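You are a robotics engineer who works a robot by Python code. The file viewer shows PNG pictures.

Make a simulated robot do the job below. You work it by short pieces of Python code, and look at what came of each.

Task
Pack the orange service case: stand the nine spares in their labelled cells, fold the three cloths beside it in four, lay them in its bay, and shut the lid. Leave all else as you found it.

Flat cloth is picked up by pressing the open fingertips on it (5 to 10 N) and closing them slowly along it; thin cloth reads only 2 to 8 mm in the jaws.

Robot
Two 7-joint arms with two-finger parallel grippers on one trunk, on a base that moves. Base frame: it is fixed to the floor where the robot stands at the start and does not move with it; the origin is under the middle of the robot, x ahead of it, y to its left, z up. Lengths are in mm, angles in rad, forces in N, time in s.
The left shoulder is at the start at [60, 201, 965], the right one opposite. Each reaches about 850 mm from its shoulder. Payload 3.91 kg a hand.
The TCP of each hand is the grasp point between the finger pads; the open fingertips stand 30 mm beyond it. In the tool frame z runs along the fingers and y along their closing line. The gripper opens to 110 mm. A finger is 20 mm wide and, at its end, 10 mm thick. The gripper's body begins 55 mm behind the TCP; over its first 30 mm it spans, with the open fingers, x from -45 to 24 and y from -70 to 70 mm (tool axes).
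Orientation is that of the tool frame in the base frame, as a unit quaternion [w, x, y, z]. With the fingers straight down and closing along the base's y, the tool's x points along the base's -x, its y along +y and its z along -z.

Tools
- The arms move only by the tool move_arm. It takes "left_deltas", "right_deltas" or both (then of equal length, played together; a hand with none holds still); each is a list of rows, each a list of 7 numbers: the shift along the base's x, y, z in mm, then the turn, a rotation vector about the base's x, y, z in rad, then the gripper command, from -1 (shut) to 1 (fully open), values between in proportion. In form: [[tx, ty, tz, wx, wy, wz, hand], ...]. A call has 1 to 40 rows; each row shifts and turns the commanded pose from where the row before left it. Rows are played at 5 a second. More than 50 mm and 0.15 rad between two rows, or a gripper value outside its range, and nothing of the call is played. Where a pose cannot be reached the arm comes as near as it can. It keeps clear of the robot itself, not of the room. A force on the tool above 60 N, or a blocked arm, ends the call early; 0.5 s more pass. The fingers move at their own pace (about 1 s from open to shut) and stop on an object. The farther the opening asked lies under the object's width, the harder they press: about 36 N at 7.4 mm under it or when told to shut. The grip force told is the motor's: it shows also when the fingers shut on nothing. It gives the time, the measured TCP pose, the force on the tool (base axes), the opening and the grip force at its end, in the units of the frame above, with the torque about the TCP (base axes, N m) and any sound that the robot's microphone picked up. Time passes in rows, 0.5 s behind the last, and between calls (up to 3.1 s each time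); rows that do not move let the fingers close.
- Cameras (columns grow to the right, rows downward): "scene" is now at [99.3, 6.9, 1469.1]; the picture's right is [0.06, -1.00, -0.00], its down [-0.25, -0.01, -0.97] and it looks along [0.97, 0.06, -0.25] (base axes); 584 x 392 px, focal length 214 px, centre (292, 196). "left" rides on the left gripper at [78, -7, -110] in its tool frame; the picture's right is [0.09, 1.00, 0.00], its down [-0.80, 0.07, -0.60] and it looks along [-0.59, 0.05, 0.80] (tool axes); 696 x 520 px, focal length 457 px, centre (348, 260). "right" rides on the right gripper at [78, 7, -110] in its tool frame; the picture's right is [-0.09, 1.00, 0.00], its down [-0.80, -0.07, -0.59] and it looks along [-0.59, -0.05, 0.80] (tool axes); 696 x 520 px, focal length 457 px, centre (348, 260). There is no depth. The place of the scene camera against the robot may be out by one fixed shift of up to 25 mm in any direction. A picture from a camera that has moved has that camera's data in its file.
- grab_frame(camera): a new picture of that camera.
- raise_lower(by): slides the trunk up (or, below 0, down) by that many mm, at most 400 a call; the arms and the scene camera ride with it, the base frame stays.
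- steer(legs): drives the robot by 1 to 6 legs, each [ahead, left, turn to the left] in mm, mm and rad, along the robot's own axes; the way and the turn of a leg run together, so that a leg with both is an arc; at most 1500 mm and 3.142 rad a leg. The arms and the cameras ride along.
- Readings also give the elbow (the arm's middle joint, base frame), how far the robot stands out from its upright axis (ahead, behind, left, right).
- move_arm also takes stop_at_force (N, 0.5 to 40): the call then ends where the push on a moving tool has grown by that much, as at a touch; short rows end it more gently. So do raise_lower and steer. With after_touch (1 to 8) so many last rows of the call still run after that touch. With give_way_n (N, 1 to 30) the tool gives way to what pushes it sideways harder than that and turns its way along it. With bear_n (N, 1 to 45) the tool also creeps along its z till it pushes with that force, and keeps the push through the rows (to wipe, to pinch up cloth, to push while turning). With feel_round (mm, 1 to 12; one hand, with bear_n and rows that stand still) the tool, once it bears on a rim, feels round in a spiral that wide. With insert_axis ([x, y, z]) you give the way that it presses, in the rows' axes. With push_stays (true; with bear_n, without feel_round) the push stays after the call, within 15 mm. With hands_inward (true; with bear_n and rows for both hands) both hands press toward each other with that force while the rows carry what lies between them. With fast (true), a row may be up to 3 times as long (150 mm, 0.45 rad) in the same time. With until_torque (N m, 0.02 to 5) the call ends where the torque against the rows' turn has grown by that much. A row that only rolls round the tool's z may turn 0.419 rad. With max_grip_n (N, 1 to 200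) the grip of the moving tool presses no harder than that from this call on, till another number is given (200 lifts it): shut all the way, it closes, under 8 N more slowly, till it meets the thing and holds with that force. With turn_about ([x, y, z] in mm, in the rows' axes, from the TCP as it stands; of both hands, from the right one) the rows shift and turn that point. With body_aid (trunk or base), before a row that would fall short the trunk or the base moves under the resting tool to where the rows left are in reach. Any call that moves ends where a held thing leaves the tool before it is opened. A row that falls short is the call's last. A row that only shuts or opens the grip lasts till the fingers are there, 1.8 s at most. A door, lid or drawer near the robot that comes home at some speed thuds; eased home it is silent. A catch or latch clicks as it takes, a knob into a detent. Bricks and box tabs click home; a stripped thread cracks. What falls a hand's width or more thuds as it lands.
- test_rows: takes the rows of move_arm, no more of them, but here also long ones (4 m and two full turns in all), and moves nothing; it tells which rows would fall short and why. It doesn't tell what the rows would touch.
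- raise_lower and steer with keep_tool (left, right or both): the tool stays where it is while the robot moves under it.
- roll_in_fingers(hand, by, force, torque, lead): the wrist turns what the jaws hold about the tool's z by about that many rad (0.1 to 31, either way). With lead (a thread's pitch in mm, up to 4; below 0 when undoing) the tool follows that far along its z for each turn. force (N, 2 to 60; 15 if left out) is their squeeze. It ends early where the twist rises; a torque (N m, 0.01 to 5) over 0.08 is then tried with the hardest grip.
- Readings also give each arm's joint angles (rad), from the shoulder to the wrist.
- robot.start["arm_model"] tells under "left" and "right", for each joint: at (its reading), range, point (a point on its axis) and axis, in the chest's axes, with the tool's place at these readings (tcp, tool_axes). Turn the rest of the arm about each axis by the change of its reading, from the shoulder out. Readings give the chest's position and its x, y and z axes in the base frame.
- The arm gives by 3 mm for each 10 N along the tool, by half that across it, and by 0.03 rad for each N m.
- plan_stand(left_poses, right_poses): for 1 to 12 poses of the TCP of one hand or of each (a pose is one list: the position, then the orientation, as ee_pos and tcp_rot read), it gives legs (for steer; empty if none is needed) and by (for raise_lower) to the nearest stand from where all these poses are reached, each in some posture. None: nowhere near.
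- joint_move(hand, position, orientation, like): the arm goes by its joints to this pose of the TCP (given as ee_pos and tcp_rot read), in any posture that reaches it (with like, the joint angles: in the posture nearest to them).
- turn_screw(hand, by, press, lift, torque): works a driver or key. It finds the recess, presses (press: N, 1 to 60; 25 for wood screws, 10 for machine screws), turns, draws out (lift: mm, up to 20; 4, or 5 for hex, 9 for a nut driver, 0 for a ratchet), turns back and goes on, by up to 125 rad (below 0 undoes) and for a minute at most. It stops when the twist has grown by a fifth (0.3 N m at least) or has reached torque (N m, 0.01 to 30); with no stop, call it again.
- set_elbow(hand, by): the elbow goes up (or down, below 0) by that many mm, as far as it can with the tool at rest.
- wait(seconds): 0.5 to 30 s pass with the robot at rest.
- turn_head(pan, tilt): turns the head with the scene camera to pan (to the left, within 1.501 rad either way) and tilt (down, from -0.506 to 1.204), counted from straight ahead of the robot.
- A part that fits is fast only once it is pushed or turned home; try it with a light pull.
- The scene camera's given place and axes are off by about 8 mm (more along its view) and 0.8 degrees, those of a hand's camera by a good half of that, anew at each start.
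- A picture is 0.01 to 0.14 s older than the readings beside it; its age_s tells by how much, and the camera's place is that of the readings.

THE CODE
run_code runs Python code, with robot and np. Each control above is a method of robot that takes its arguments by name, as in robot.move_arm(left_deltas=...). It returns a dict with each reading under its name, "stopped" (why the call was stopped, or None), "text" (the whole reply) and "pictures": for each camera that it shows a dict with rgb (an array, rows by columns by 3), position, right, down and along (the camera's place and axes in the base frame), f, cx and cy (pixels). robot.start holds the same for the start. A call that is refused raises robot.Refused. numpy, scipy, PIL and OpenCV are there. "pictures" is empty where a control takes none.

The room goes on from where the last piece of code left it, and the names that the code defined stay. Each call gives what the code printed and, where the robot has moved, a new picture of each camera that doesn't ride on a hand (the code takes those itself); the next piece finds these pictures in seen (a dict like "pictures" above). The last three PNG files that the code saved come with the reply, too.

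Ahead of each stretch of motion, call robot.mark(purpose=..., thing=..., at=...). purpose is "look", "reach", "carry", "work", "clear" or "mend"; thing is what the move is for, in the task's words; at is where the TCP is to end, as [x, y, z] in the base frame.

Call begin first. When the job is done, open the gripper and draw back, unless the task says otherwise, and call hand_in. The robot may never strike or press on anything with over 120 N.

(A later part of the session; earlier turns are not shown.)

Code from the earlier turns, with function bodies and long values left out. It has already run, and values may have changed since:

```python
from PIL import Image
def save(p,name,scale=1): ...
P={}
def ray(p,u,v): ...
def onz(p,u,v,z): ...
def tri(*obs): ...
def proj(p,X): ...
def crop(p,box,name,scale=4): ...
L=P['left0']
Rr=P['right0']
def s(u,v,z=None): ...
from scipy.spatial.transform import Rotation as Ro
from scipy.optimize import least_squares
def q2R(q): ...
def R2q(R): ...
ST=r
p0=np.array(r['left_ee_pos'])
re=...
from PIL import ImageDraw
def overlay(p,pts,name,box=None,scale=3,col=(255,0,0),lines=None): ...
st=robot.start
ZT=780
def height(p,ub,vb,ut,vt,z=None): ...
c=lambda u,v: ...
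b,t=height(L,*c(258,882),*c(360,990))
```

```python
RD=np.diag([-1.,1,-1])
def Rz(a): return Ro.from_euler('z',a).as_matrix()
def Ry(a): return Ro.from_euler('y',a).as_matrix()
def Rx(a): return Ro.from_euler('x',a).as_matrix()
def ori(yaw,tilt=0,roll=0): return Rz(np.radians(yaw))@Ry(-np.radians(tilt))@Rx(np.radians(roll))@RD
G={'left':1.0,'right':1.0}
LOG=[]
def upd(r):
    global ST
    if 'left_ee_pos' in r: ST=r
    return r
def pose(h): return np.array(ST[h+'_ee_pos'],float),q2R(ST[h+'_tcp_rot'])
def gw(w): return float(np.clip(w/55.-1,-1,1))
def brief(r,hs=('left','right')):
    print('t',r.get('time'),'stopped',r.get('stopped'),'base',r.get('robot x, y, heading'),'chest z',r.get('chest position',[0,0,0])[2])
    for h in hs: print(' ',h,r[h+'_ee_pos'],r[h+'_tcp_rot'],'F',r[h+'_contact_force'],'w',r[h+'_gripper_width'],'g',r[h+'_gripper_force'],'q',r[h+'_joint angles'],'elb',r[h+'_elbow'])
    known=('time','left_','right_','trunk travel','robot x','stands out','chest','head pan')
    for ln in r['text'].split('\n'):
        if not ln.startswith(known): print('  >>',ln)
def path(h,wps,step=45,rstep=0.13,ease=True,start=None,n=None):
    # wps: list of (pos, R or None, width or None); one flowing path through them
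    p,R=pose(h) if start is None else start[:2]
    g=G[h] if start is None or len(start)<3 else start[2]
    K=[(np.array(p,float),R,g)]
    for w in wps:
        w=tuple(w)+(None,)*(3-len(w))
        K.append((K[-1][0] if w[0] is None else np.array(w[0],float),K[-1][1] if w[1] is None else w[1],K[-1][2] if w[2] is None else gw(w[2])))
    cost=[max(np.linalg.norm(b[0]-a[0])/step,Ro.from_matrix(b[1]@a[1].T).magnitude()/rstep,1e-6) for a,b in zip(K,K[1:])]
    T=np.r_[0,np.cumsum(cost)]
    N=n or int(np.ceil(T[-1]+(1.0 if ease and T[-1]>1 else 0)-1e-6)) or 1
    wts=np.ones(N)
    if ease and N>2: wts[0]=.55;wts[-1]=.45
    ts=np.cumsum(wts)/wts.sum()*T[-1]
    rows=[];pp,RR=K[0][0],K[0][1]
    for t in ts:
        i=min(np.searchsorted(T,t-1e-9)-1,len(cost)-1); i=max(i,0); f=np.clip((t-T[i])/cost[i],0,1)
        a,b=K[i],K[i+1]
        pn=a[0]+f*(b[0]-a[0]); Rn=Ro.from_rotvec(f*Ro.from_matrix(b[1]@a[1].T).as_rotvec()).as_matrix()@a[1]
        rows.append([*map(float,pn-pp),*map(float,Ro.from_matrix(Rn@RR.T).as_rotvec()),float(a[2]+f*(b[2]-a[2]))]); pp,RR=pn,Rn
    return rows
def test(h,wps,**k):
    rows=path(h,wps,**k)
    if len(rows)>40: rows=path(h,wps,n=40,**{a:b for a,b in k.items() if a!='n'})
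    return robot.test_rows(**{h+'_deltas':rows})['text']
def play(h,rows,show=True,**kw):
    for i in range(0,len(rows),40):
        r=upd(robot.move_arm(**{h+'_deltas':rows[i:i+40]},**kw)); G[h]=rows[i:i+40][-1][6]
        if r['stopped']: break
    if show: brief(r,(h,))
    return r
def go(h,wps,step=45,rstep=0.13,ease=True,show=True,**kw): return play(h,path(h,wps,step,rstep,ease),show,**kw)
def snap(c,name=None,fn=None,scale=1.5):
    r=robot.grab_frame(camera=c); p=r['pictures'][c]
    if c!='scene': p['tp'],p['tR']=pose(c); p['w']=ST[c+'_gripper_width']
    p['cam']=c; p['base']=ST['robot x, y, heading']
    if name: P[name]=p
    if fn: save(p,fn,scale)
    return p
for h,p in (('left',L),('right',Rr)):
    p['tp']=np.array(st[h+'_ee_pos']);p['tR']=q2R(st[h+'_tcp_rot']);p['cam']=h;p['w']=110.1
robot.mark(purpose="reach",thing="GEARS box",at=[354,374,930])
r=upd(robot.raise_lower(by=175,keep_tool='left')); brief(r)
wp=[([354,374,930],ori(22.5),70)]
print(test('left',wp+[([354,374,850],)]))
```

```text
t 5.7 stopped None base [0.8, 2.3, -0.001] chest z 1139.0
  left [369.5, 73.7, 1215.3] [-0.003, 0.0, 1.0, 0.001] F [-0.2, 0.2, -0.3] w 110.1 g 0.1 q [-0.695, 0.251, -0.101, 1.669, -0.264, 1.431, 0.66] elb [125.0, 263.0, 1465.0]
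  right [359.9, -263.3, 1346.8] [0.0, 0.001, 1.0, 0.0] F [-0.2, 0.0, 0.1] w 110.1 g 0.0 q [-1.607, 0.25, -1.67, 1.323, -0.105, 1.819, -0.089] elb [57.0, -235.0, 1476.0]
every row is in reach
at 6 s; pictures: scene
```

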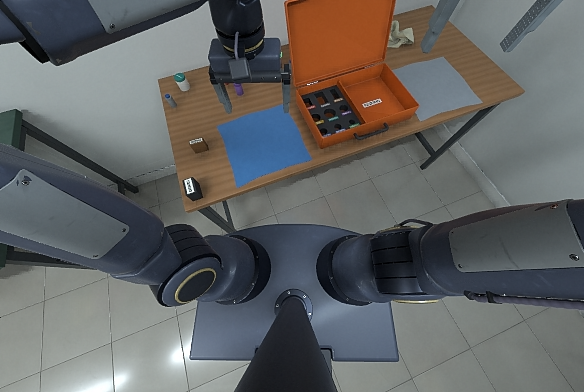

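```python
snap('scene','s3'); snap('right','r1','right.png')
r=go('left',wp)
p=snap('left','gears_h','left.png')
crop(P['s3'],(360,0,540,140),'a.png',7)
```

```text
t 9.3 stopped None base [0.8, 2.3, -0.001] chest z 1138.9
  left [353.2, 373.9, 932.1] [0.001, -0.194, 0.981, -0.001] F [-0.2, 0.0, -0.1] w 69.0 g 0.1 q [0.161, 0.473, -0.422, 2.049, -0.241, 0.485, 0.07] elb [212.0, 328.0, 1413.0]
  >> left joints allow a turn about the tool's z of: [3.665, -4.189]
at 9 s; pictures: scene, right.png, left.png, a.png
```

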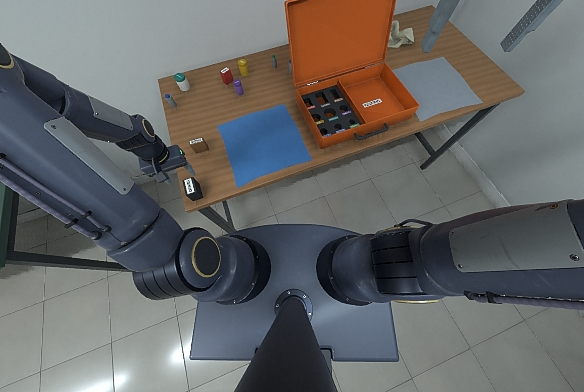

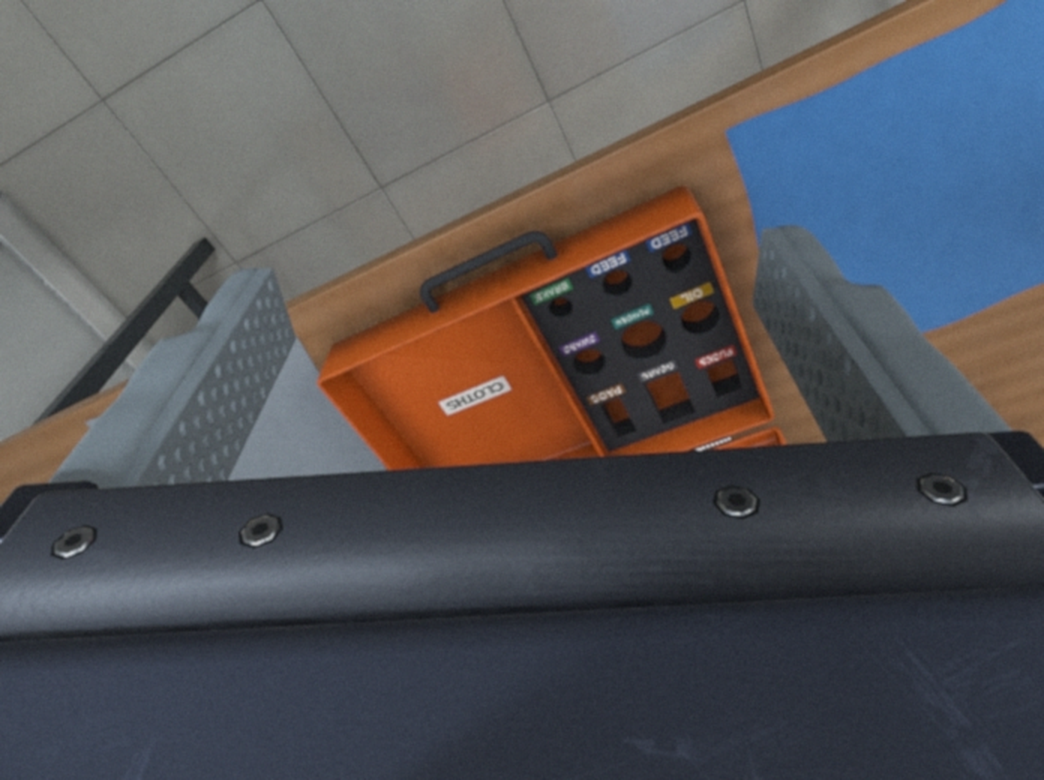

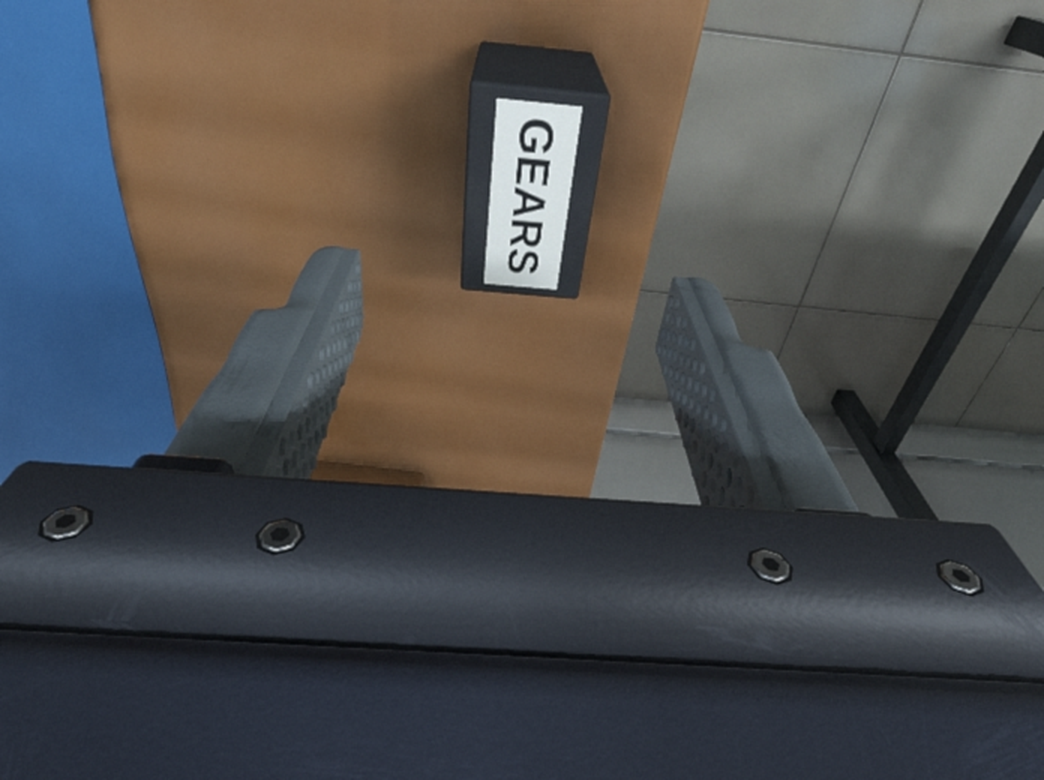

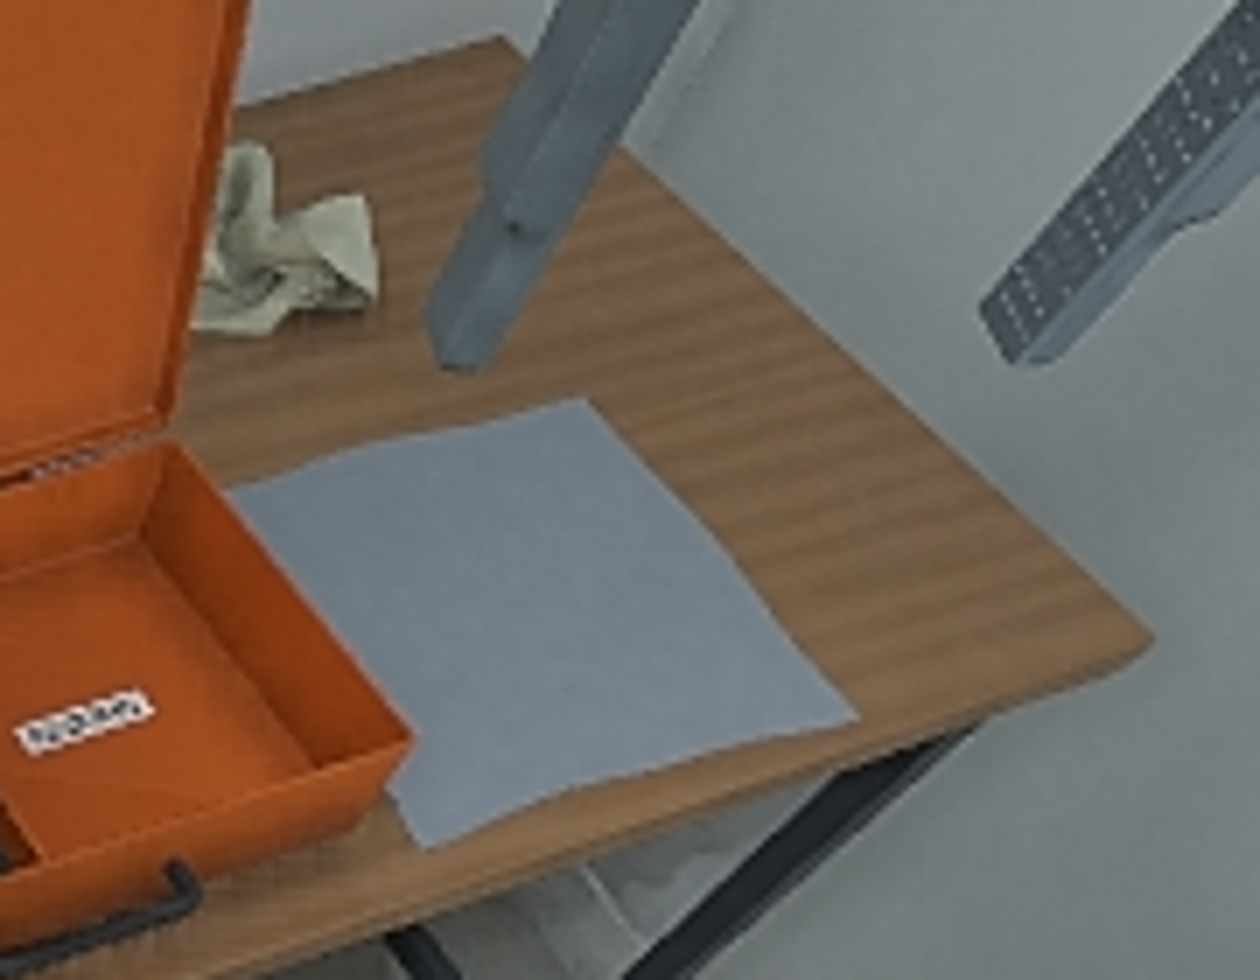

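```python
OBS=[]  # (picture name, point name or tool point, u, v)
CAL={c:np.zeros(6) for c in('left','right','scene')}
def corr(p,x=None):
    c=p.get('cam','scene'); x=CAL[c] if x is None else x
    M=np.array([p['right'],p['down'],p['along']],float).T
    U,_,Vt=np.linalg.svd(M); M=U@Vt
    M2=M@Ro.from_rotvec(x[3:]).as_matrix()
    pos=np.array(p['position'],float)+M@x[:3]
    if c=='scene' and len(x)>6: pass
    q=dict(p); q.update(position=pos,right=M2[:,0],down=M2[:,1],along=M2[:,2]); return q
PTS={}
def ba(zfix={},show=True):
    names=sorted({o[1] for o in OBS if isinstance(o[1],str)})
    x0=[*CAL['left'],*CAL['right'],*CAL['scene']]
    for n in names:
        ob=[(corr(P[o[0]]),o[2],o[3]) for o in OBS if isinstance(o[1],str) and o[1]==n]
        x0+=list(tri(*ob)[0] if len(ob)>1 else onz(*ob[0],800))
    groups=sorted({g for g in zfix.values() if isinstance(g,str)}); x0+=[800.]*len(groups)
    def res(x):
        cal={'left':x[:6],'right':x[6:12],'scene':x[12:18]}; X={n:x[18+3*i:21+3*i] for i,n in enumerate(names)}
        gz={g:x[18+3*len(names)+i] for i,g in enumerate(groups)}
        C={k:corr(P[k],cal[P[k].get('cam','scene')]) for k in {o[0] for o in OBS}}
        out=[]
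        for k,n,u,v in OBS:
            if isinstance(n,str): out+=list((proj(C[k],X[n])-[u,v])/0.8)
            else: out+=list((proj(C[k],P[k]['tp']+P[k]['tR']@np.array(n))-[u,v])/1.5)
        for c in('left','right'): out+=list(cal[c][:3]/3)+list(cal[c][3:]/0.006)
        out+=list(cal['scene'][:3]/15)+list(cal['scene'][3:]/0.012)
        for n,g in zfix.items():
            if n in X: out.append((X[n][2]-(gz[g] if isinstance(g,str) else g))/0.4)
        return np.array(out)
    s_=least_squares(res,np.array(x0,float),loss='soft_l1',x_scale='jac'); x=s_.x
    CAL['left'],CAL['right'],CAL['scene']=x[:6],x[6:12],x[12:18]
    for i,n in enumerate(names): PTS[n]=x[18+3*i:21+3*i]
    if show:
        for c in CAL: print(c,CAL[c][:3].round(1),np.degrees(CAL[c][3:]).round(2))
        print({g:round(x[18+3*len(names)+i],1) for i,g in enumerate(groups)})
        rr=res(x)[:2*len(OBS)].reshape(-1,2)
        print('rms',np.sqrt((rr**2).mean()).round(2),[(o[0],o[1],e.round(1).tolist()) for o,e in zip(OBS,rr) if np.abs(e).max()>2])
def add(k,d,off=(0,0),sc=1):
    for n,(u,v) in d.items(): OBS.append((k,n,off[0]+u/sc-0.0,off[1]+v/sc-0.0))
crop(P['gears_h'],(180,10,500,270),'a.png',4)
crop(P['r1'],(320,70,540,310),'b.png',5)
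crop(Rr,(320,120,560,320),'c.png',5)
```

```text
at 9 s; pictures: a.png, b.png, c.png
```

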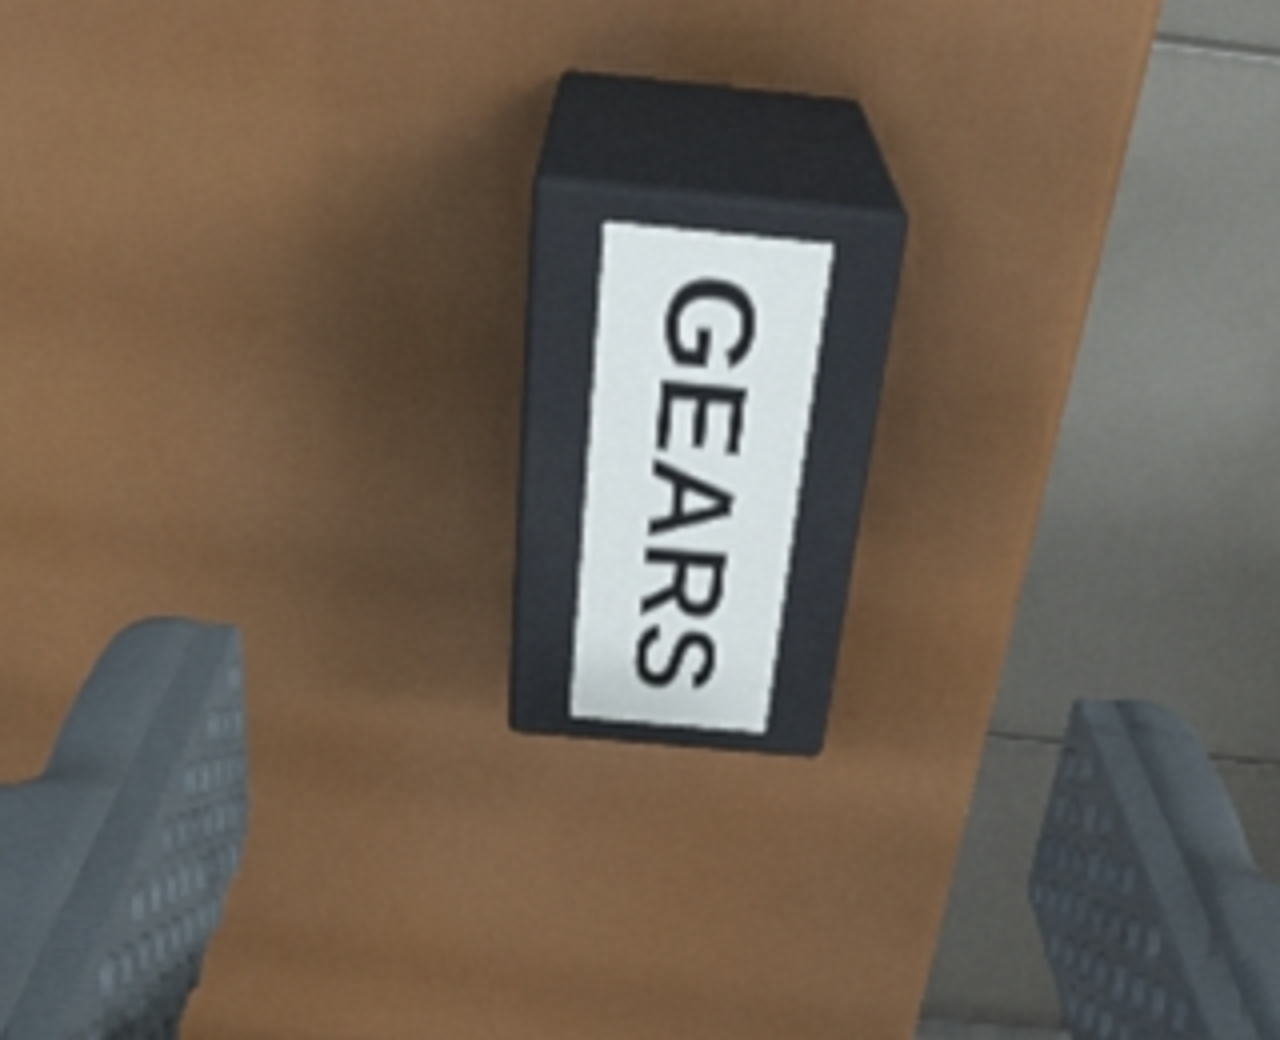

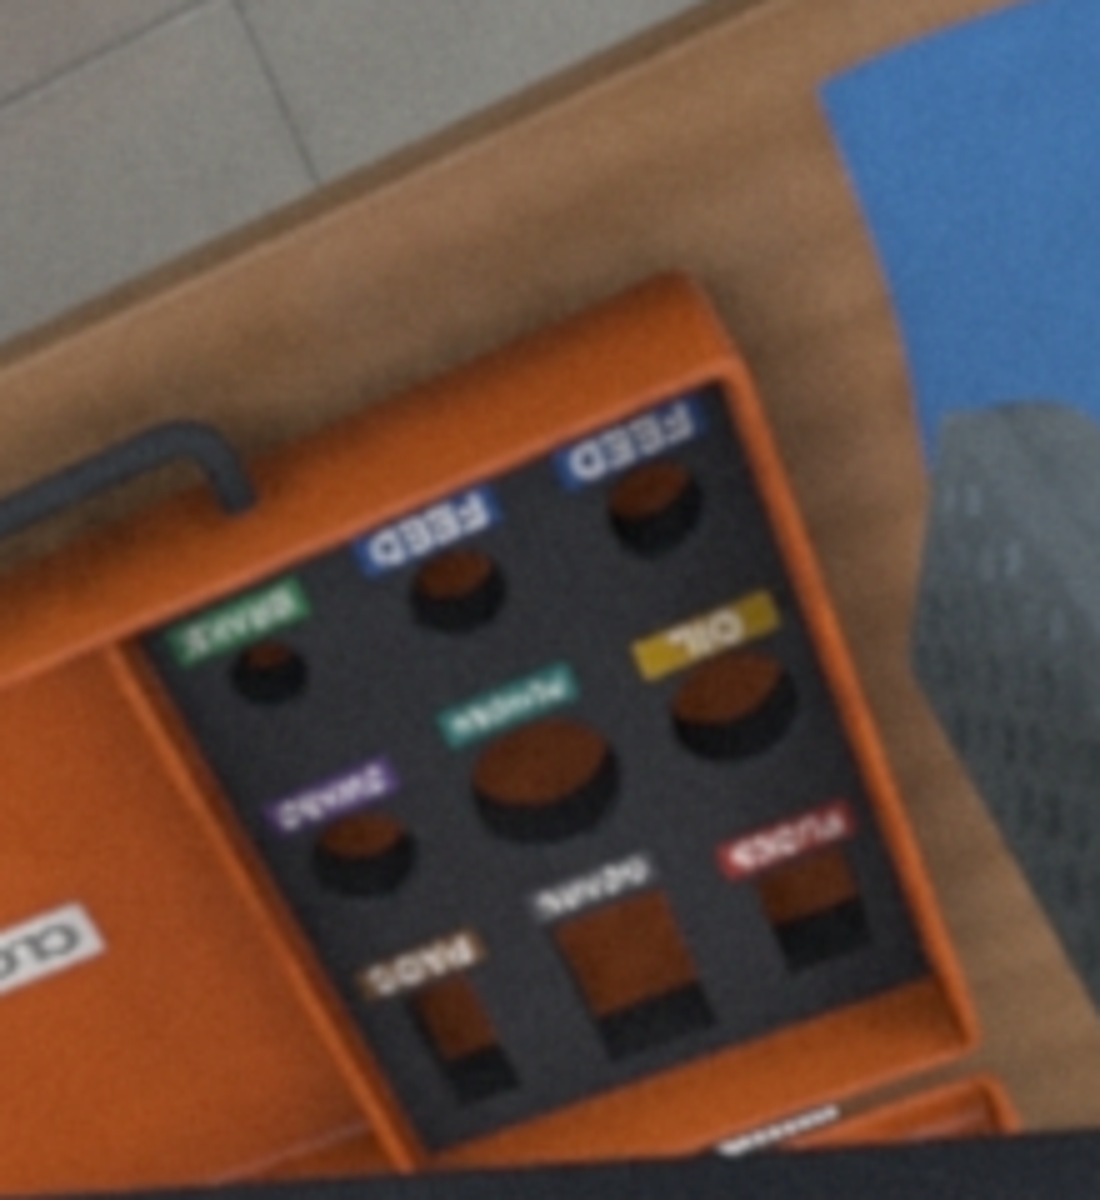

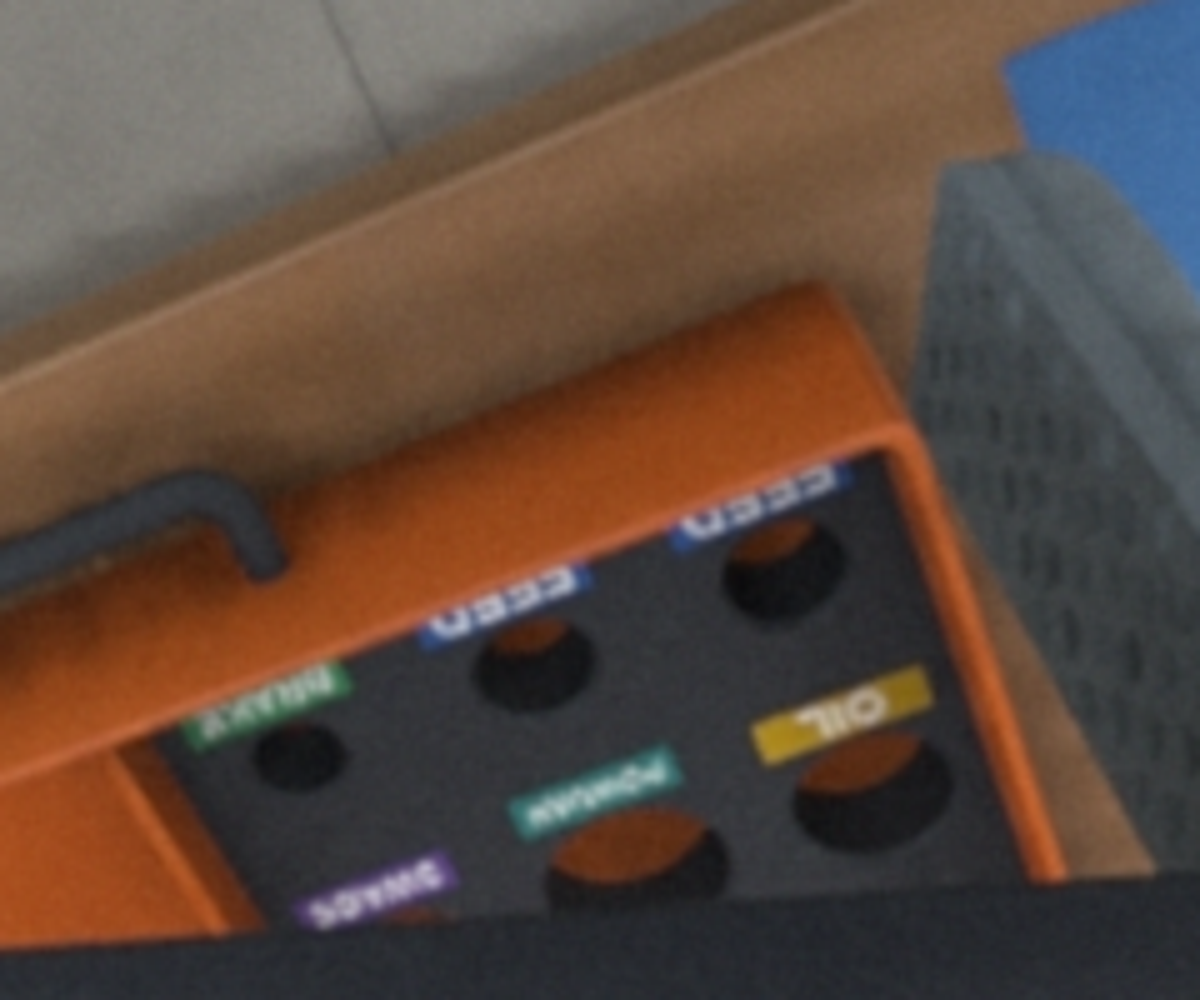

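```python
for k in ('scene0','s1','s2'): P[k]['cam']='scene'
OBS.clear()
add('left0',{(10,-55,30):(231,95),(-10,-55,30):(252,246),(10,55,30):(1224,181),(-10,55,30):(1175,318),'oilA':(227,335),'oilB':(243,359)},(100,130),3)
add('right0',{(10,-55,30):(244,146),(-10,-55,30):(291,288),(10,55,30):(1227,68),(-10,55,30):(1208,215)},(100,130),3)
add('gears_h',{(10,-34.5,30):(238,627),(-10,-34.5,30):(250,822),(10,34.5,30):(1074,702),(-10,34.5,30):(1028,892),'g1':(604,221),'g2':(835,244),'g3':(765,733),'g4':(570,716)},(180,10),4)
add('left0',{'g1':(544,43),'g2':(686,3),'g3':(654,318),'g4':(521,357)},(536,0),5)
add('left0',{'blFR':(320,178),'blFL':(721,43),'blBR':(454,463)},(0,0),1.5)
add('r1',{'blFR':(819,90),'oilA':(631,647),'oilB':(646,682),'oilC':(780,625),'oilD':(767,591),'hF1':(656,507),'hF2':(458,589),'hBr':(270,673),'hOil':(735,706),'cFL':(742,364)},(320,70),5)
add('right0',{'blFR':(1002,61),'oilA':(749,729),'oilB':(767,767),'oilC':(936,703),'oilD':(921,664),'hF1':(785,570),'hF2':(534,663),'hBr':(301,758),'hOil':(875,792),'cFL':(913,424)},(320,120),5)
add('s1',{'blFR':(1052,696),'blFL':(483,910),'blBR':(862,355)},(140,130),6)
add('s2',{'blFR':(789,328),'blFL':(559,411),'blBR':(704,173)},(0,0),2.5)
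ZF={'blFR':'T','blFL':'T','blBR':'T','g1':'g','g2':'g','g3':'g','g4':'g',**{k:'foam' for k in('oilA','oilB','oilC','oilD','hF1','hF2','hBr','hOil')}}
ba(ZF)
for k,v in PTS.items(): print(k,v.round(1))
p=corr(P['gears_h']); c=lambda u,v:(180+u/4,10+v/4)
zt=PTS['g1'][2]
T=np.array([onz(p,*c(*q),zt) for q in [(536,176),(909,213),(821,756),(509,730)]]);print(T.round(1),T.mean(0))
print(np.linalg.norm(T[1]-T[0]),np.linalg.norm(T[2]-T[1]),np.degrees(np.arctan2(*((T[2]+T[3]-T[0]-T[1])[[1,0]]))))
o,d=ray(p,*c(564,71)); t=((T[0]-o)[:2]@d[:2])/(d[:2]@d[:2]); print(o+t*d)
```

```text
left [ 0.7 -1.   2.3] [ 0.01  0.11 -0.14]
right [0.7 3.1 1. ] [-0.15  0.08 -0.02]
scene [-4.3 11.4 -2.7] [ 0.45 -0.08  0.17]
{'T': np.float64(777.6), 'foam': np.float64(815.0), 'g': np.float64(833.5)}
rms 0.46 []
blBR [795.5  42.  777.6]
blFL [370.3 220.3 777.7]
blFR [496.3 -75.8 777.6]
cFL [ 549.2 -108.5  845.9]
g1 [331.4 356.  833.5]
g2 [322.  379.1 833.5]
g3 [376.9 401.5 833.5]
g4 [386.4 378.4 833.5]
hBr [ 654.5 -245.7  815. ]
hF1 [ 606.6 -124.6  815. ]
hF2 [ 629.4 -185.5  815. ]
hOil [679.8 -95.6 815. ]
oilA [ 655.4 -130.1  815. ]
oilB [ 668.4 -124.7  815. ]
oilC [651.3 -83.1 815. ]
oilD [638.6 -88.3 815. ]
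[[330.7 347.6 833.5]
 [315.6 384.4 833.5]
 [376.6 409.4 833.5]
 [391.7 372.5 833.5]] [353.65241694 378.5067864  833.50589751]
39.792881970572225 65.91421469293871 22.226984111689195
[330.7112815  347.74141699 774.33445573]
at 9 s; pictures: none, as the robot has not moved
```

```python
robot.mark(purpose="reach",thing="GEARS box",at=[353.7,378.5,846])
r=go('left',[([353.7,378.5,880],ori(22.2),62),([353.7,378.5,846],)],step=30)
r=play('left',[[0,0,0,0,0,0,-1]],max_grip_n=14)
p=snap('left','gears_g','left.png')
```

```text
t 10.6 stopped None base [0.8, 2.3, -0.001] chest z 1138.9
  left [353.7, 379.3, 845.5] [0.0, -0.194, 0.981, -0.001] F [0.2, -0.1, -0.2] w 62.1 g 0.1 q [0.302, 0.731, -0.365, 1.995, -0.206, 0.264, 0.028] elb [276.0, 351.0, 1353.0]
  >> left joints allow a turn about the tool's z of: [3.84, -4.189]
t 12.3 stopped None base [0.8, 2.3, -0.001] chest z 1139.0
  left [353.1, 379.0, 846.2] [0.001, -0.194, 0.981, 0.001] F [-0.5, -0.3, 2.0] w 38.7 g 12.0 q [0.293, 0.731, -0.372, 2.0, -0.208, 0.26, 0.033] elb [276.0, 349.0, 1353.0]
  >> left joints allow a turn about the tool's z of: [3.84, -4.189]
at 12 s; pictures: scene, left.png
```

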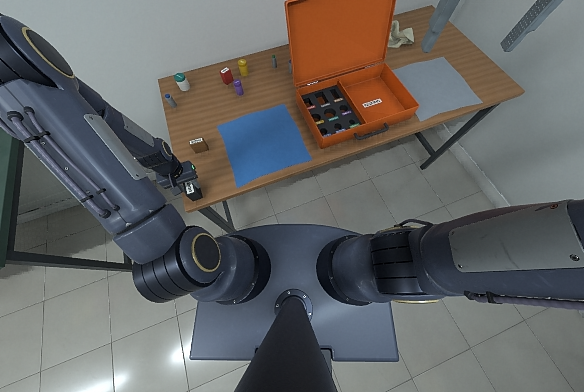

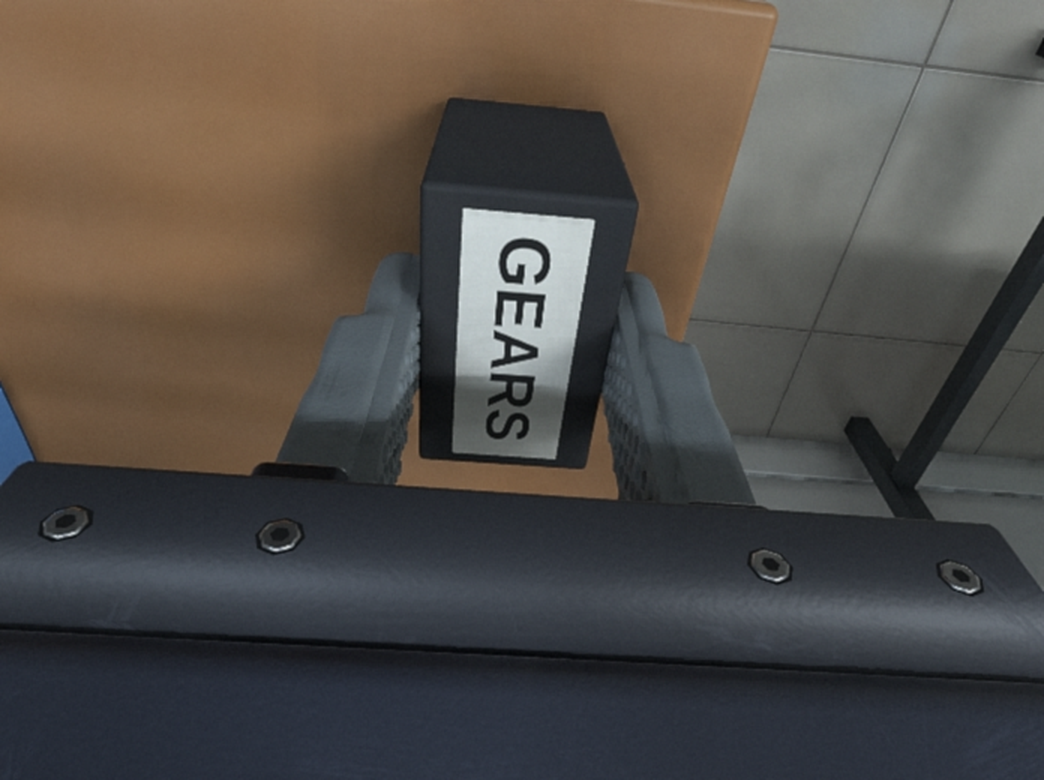

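```python
add('gears_g',{'g1':(463,207),'g2':(595,219),'g3':(555,460),'g4':(452,453)},(0,0),1.5)
ba(ZF)
ZT=PTS['blFR'][2]
cg=corr(P['gears_g']); print('corner',onz(cg,776/1.5,8/1.5,ZT))
E=[onz(corr(L),u/1.5,v/1.5,ZT) for u,v in [(0,238),(740,5)]]+[onz(corr(Rr),u/1.5,v/1.5,ZT) for u,v in [(275,387),(1040,40)]]
print(np.round(E,1)); E=np.array(E); k=np.polyfit(E[:,1],E[:,0],1); print(k,np.degrees(np.arctan(-k[0])))
pr,Rr_=pose('right')
for z in (780,755):
  for y in (0,-60,-120,-180):
    Rt=Ry(1.3)@RD
    rows=[[0,0,-200,0,0,0,-1],[40,-50,z-pr[2]+200,0,0.8,0,-1],[-100,y-pr[1]+50,0,0,0.5,0,-1]]+[[-10,0,0,0,0,0,-1]]*37
    txt=robot.test_rows(right_deltas=rows)['text']
    m=re.search(r'row ([\d, ]+)\(',txt)
    ks=[int(x) for x in m.group(1).split(',')] if m else []
    print(z,y,[300-10*(k-3) for k in ks if k>3][:8],txt[txt.find('('):][:90])
```

```text
left [-0.2 -1.1  2.2] [-0.04  0.41 -0.15]
right [0.4 2.8 1. ] [-0.22  0.21 -0.07]
scene [-5.2 12.3 -2.6] [ 0.47 -0.17  0.13]
{'T': np.float64(775.4), 'foam': np.float64(813.0), 'g': np.float64(836.8)}
rms 0.53 []
corner [277.37399566 407.18520468 775.43278301]
[[ 574.7 -349.2  775.4]
 [ 345.3  229.8  775.4]
 [ 638.7 -513.8  775.4]
 [ 401.1   83.9  775.4]]
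[-3.96229612e-01  4.35555204e+02] 21.614937259213015
780 0 [100, 90, 80, 70, 60, 50, 40, 30] (row 23: the arm would meet the robot's body; short by 6.0 mm and 0.0 rad; no clear postur
780 -60 [100, 90, 80, 70, 60, 50, 40, 30] (row 23: the arm would meet the robot's body; short by 6.0 mm and 0.0 rad; no clear postur
780 -120 [100, 90, 80, 70, 60, 50, 40, 30] (row 23: the arm would meet the robot's body; short by 6.0 mm and 0.0 rad; the last pose i
780 -180 [100, 90, 80, 70, 60, 50, 40, 30] (row 23: the arm would meet the robot's body; short by 6.0 mm and 0.0 rad; the last pose i
755 0 [-50, -60, -70] (row 38: the arm would meet the robot's body; short by 9.0 mm and 0.0 rad; no clear postur
755 -60 [-60, -70] (row 39: the arm would meet the robot's body; short by 10.0 mm and 0.0 rad; no clear postu
755 -120 [-60, -70] (row 39: the arm would meet the robot's body; short by 10.0 mm and 0.0 rad; another postur
755 -180 [-50, -60, -70] (row 38: the arm would meet the robot's body; short by 10.0 mm and 0.0 rad; another postur
at 12 s; pictures: scene
```

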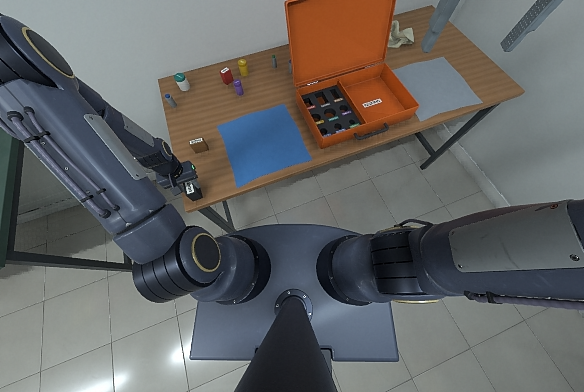

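```python
TH=np.radians(21.6); F0=np.array([275.,407.]); EA=np.array([np.cos(TH),np.sin(TH)]); EL=np.array([-np.sin(TH),np.cos(TH)])
def toT(X): X=np.array(X,float); d=X[:2]-F0; return np.array([d@EA,d@EL,*X[2:]]).round(1)
def frT(a,l,z=None):
    x=F0+a*EA+l*EL; return x if z is None else np.array([*x,z])
crop(P['s2'],(125,0,305,90),'a.png',8)
crop(P['s1'],(150,135,310,205),'b.png',9)
crop(P['s3'],(150,0,430,110),'c.png',5)
for k,v in PTS.items(): print(k,toT(v))
```

```text
blBR [ 352.7 -529.2  775.4]
blFL [  20.9 -206.4  775.5]
blFR [  29.7 -529.3  775.4]
cFL [  66.5 -579.5  844.8]
g1 [ 32.9 -67.4 836.7]
g2 [ 32.6 -43.5 836.8]
g3 [ 91.2 -42.6 836.9]
g4 [ 91.6 -66.7 836.7]
hBr [ 114.9 -746.3  813. ]
hF1 [ 114.8 -615.5  813. ]
hF2 [ 113.7 -680.8  813. ]
hOil [ 194.  -615.3  813. ]
oilA [ 158.4 -638.5  813. ]
oilB [ 172.6 -638.2  813. ]
oilC [ 171.9 -593.2  813. ]
oilD [ 158.1 -593.3  813. ]
at 12 s; pictures: a.png, b.png, c.png
```

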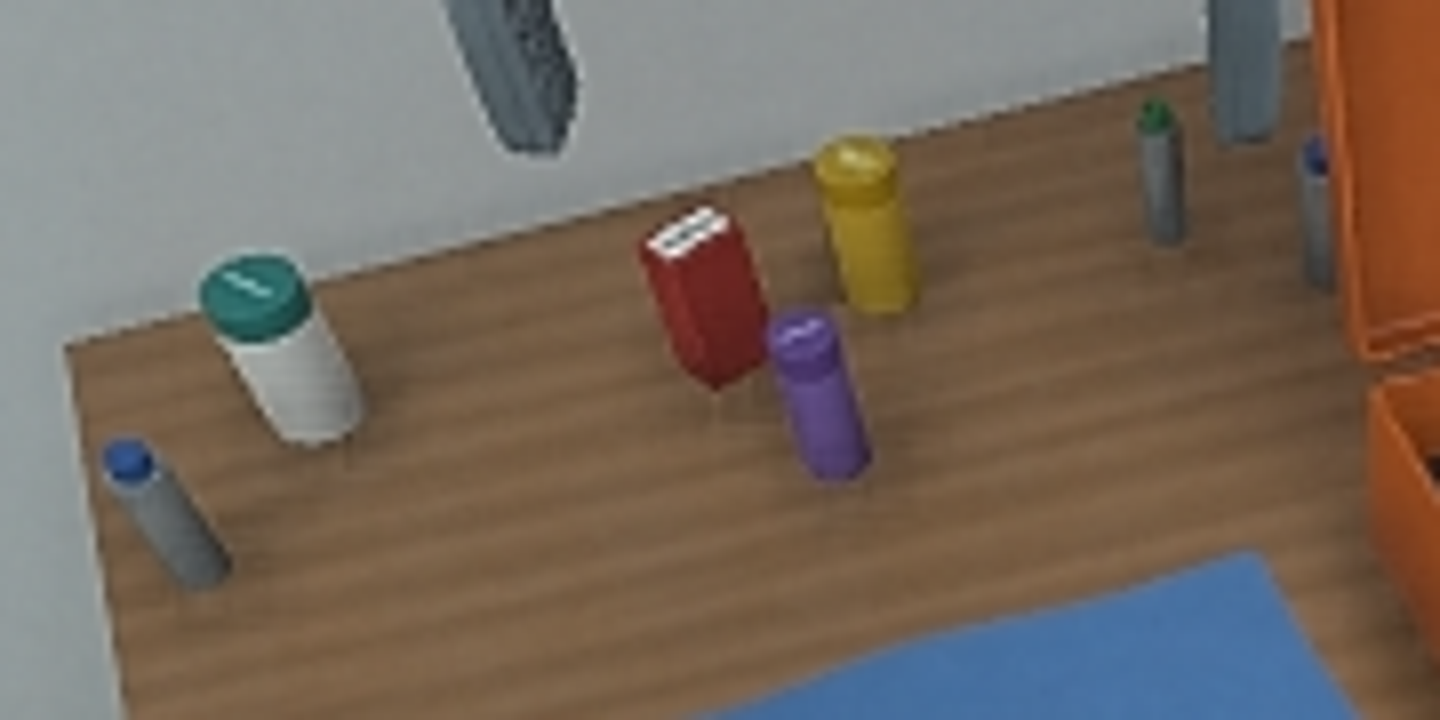

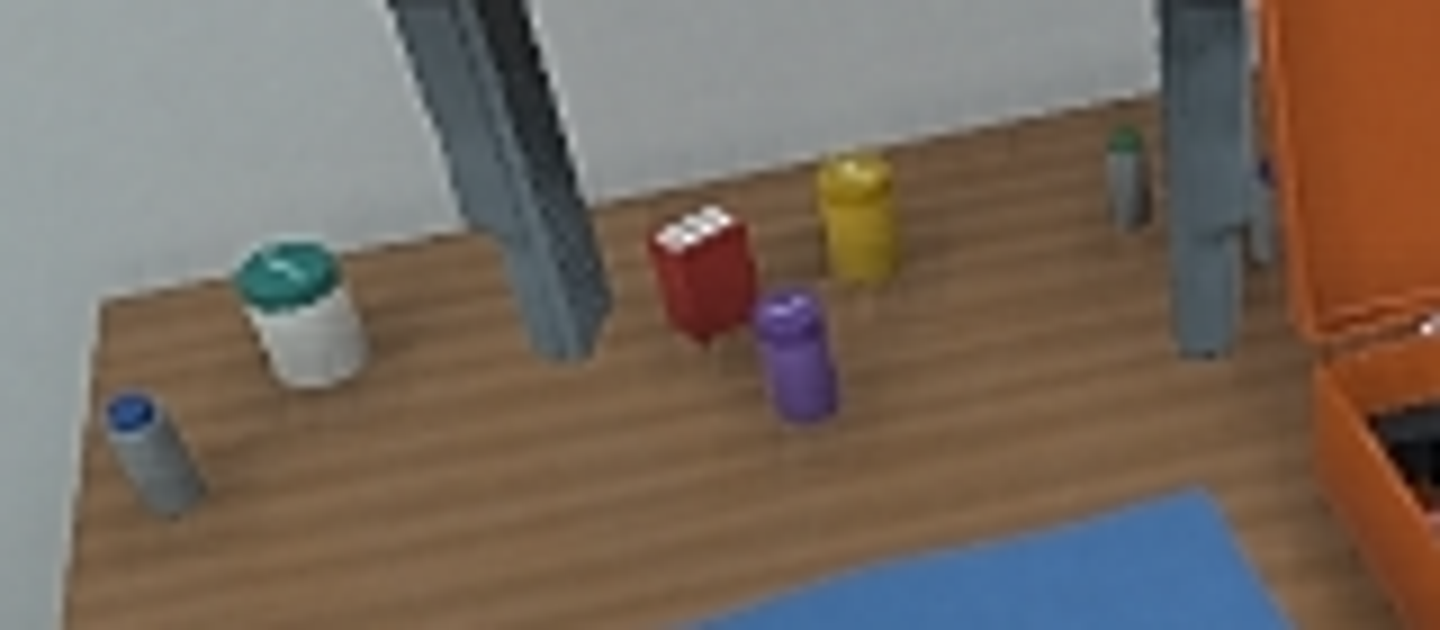

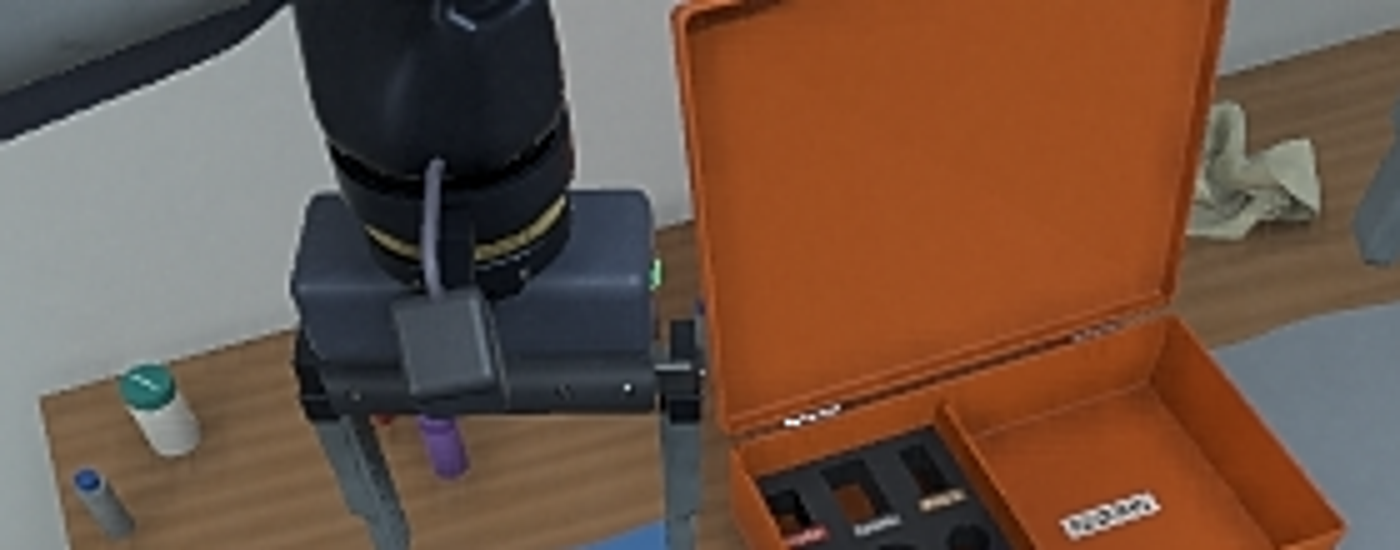

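```python
s2=corr(P['s2']); c=lambda u,v:(125+u/8,v/8)
IT={}
for n,(b,t) in dict(feed1=((203,568),(128,457)),powder=((320,410),(253,283)),swabs=((838,457),(803,331)),oil=((882,292),(855,160)),brake=((1166,234),(1155,110)),feed2=((1325,277),(1318,150)),fuses=((725,352),(686,234))).items():
    bb,tt=height(s2,*c(*b),*c(*t)); IT[n]=bb; print(n,toT(bb),toT(tt))
print('table BL',toT(onz(s2,*c(65,346),ZT)))
print('fuses top',[toT(onz(s2,*c(*q),835)) for q in [(637,245),(668,268),(735,227),(712,203)]])
s1=corr(P['s1']); s0=corr(P['scene0']); s3=corr(P['s3'])
print('lid TL',[ (toT(x[0]),x[1]) for x in [tri((s0,290+53/5,200+160/5),(s1,716/2.5,258/2.5),(s3,150+673/5,10/5))]])
# lid corners assuming they lie in the case's side plane
def onl(p,u,v,l):
    o,d=ray(p,u,v); return o+d*(l-(o[:2]-F0)@EL)/(d[:2]@EL)
print('TR',toT(onl(s0,290+502/5,200+98/5,-1025)),toT(onl(s1,959/2.5,223/2.5,-1025)))
print('rim',[toT(onz(s3,150+u/5,v/5,845)) for u,v in [(733,448),(1172,315),(1349,525),(944,400)]])
r1=corr(P['r1']); c=lambda u,v:(320+u/5,70+v/5)
CELL={}
for n,q in dict(feedA=(656,507),feedB=(458,589),brake=(270,673),oil=(735,706),powder=(547,778),swabs=(365,853)).items():
    CELL[n]=onz(r1,*c(*q),813); print(n,toT(CELL[n]))
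for n,qs in dict(fuses=[(755,880),(838,850),(872,943),(790,975)],gears=[(553,930),(666,889),(718,1025),(610,1062)],pads=[(405,998),(468,975),(522,1086),(458,1105)]).items():
    X=np.array([onz(r1,*c(*q),813) for q in qs]); CELL[n]=X.mean(0); print(n,toT(CELL[n]),[toT(x)[:2].tolist() for x in X])
print('rim BL',toT(onz(r1,*c(977,1048),845)))
```

```text
feed1 [533.2 -51.5 775.4] [533.2 -51.5 830.8]
powder [ 626.4 -123.1  775.4] [ 626.6 -124.5  835.7]
swabs [ 493.3 -358.9  775.4] [ 493.2 -359.1  836.1]
oil [ 607.6 -414.8  775.4] [ 607.3 -416.7  836.8]
brake [ 596.3 -570.2  775.4] [ 596.3 -570.1  833. ]
feed2 [ 530.9 -636.5  775.4] [ 531.8 -633.8  834.7]
fuses [ 592.1 -325.9  775.4] [ 592.1 -325.5  831.5]
table BL [726.2  -7.6 775.4]
fuses top [array([ 586.5, -301.3,  835. ]), array([ 564. , -311.2,  835. ]), array([ 582. , -348.7,  835. ]), array([ 604.3, -342.8,  835. ])]
lid TL [(array([ 450.6, -586.7, 1107.2]), [3.7, 1.4, 3.1])]
TR [  433.8 -1025.   1111.2] [  432.6 -1025.   1114.5]
rim [array([ 338.6, -587.4,  845. ]), array([  339.8, -1027.5,   845. ]), array([   64.8, -1034.1,   845. ]), array([ 321.5, -783.4,  845. ])]
feedA [ 114.8 -615.2  813. ]
feedB [ 113.7 -680.3  813. ]
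brake [ 114.7 -745.9  813. ]
oil [ 194.  -615.3  813. ]
powder [ 192.6 -679.9  813. ]
swabs [ 193.2 -746.2  813. ]
fuses [ 286.5 -616.3  813. ] [[263.9, -630.4], [264.5, -601.3], [308.5, -601.8], [309.2, -631.8]]
gears [ 286.1 -680.9  813. ] [[252.7, -700.2], [253.7, -659.1], [319.6, -661.8], [318.5, -702.5]]
pads [ 285.7 -746.9  813. ] [[257.4, -758.1], [257.8, -734.1], [314.8, -735.4], [312.8, -759.9]]
rim BL [ 342.2 -582.7  845. ]
at 12 s; pictures: none, as the robot has not moved
```

```python
robot.mark(purpose="carry",thing="GEARS box",at=[*CELL['gears'][:2].round().tolist(),850])
r=go('left',[([353.5,379,890],),([365,340,965],)],step=40)
snap('left','gears_l','left.png')
```

```text
t 13.8 stopped None base [0.8, 2.3, -0.001] chest z 1138.9
  left [365.1, 339.8, 964.8] [0.0, -0.194, 0.981, 0.001] F [-0.3, 0.2, -0.7] w 38.7 g 11.8 q [-0.021, 0.412, -0.471, 2.063, -0.258, 0.581, 0.195] elb [195.0, 305.0, 1431.0]
  >> left joints allow a turn about the tool's z of: [3.665, -4.014]
at 14 s; pictures: scene, left.png
```

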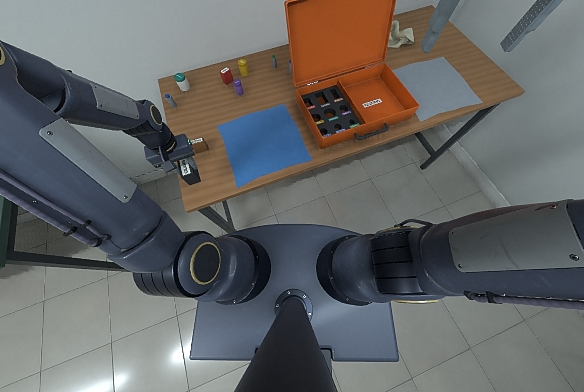

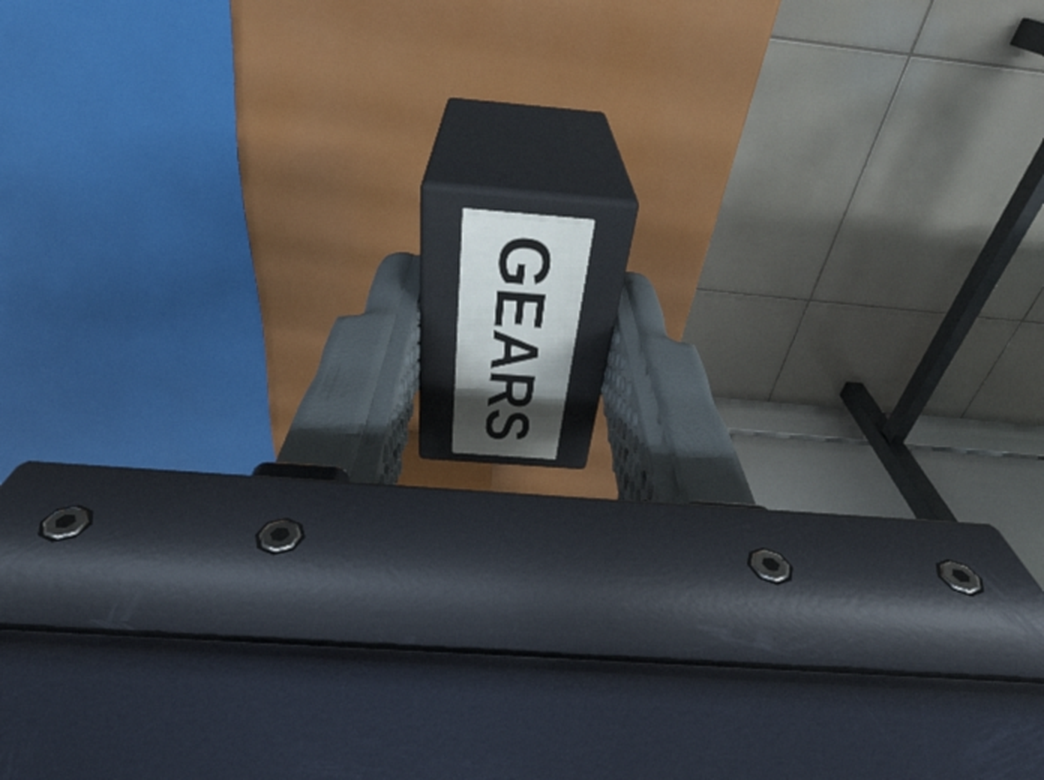

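```python
r=upd(robot.steer(legs=[[325,-26,0]])); brief(r); print(r['stands out'])
snap('scene','s4','scene.png',2.5); snap('left','l4','left.png'); snap('right','r4','right.png')
```

```text
t 16.4 stopped None base [329.5, -26.3, -0.003] chest z 1138.9
  left [693.2, 315.0, 964.5] [0.001, -0.194, 0.981, 0.001] F [0.2, -0.3, -0.4] w 38.7 g 11.2 q [-0.021, 0.414, -0.469, 2.059, -0.257, 0.581, 0.195] elb [523.0, 280.0, 1431.0]
  right [687.5, -287.3, 1347.3] [0.0, 0.001, 1.0, -0.001] F [0.1, 0.2, 0.1] w 110.1 g 0.0 q [-1.609, 0.25, -1.672, 1.321, -0.105, 1.82, -0.089] elb [384.0, -260.0, 1475.0]
[420.0, 290.0, 400.0, 330.0]
at 16 s; pictures: scene, scene.png, left.png, right.png
```

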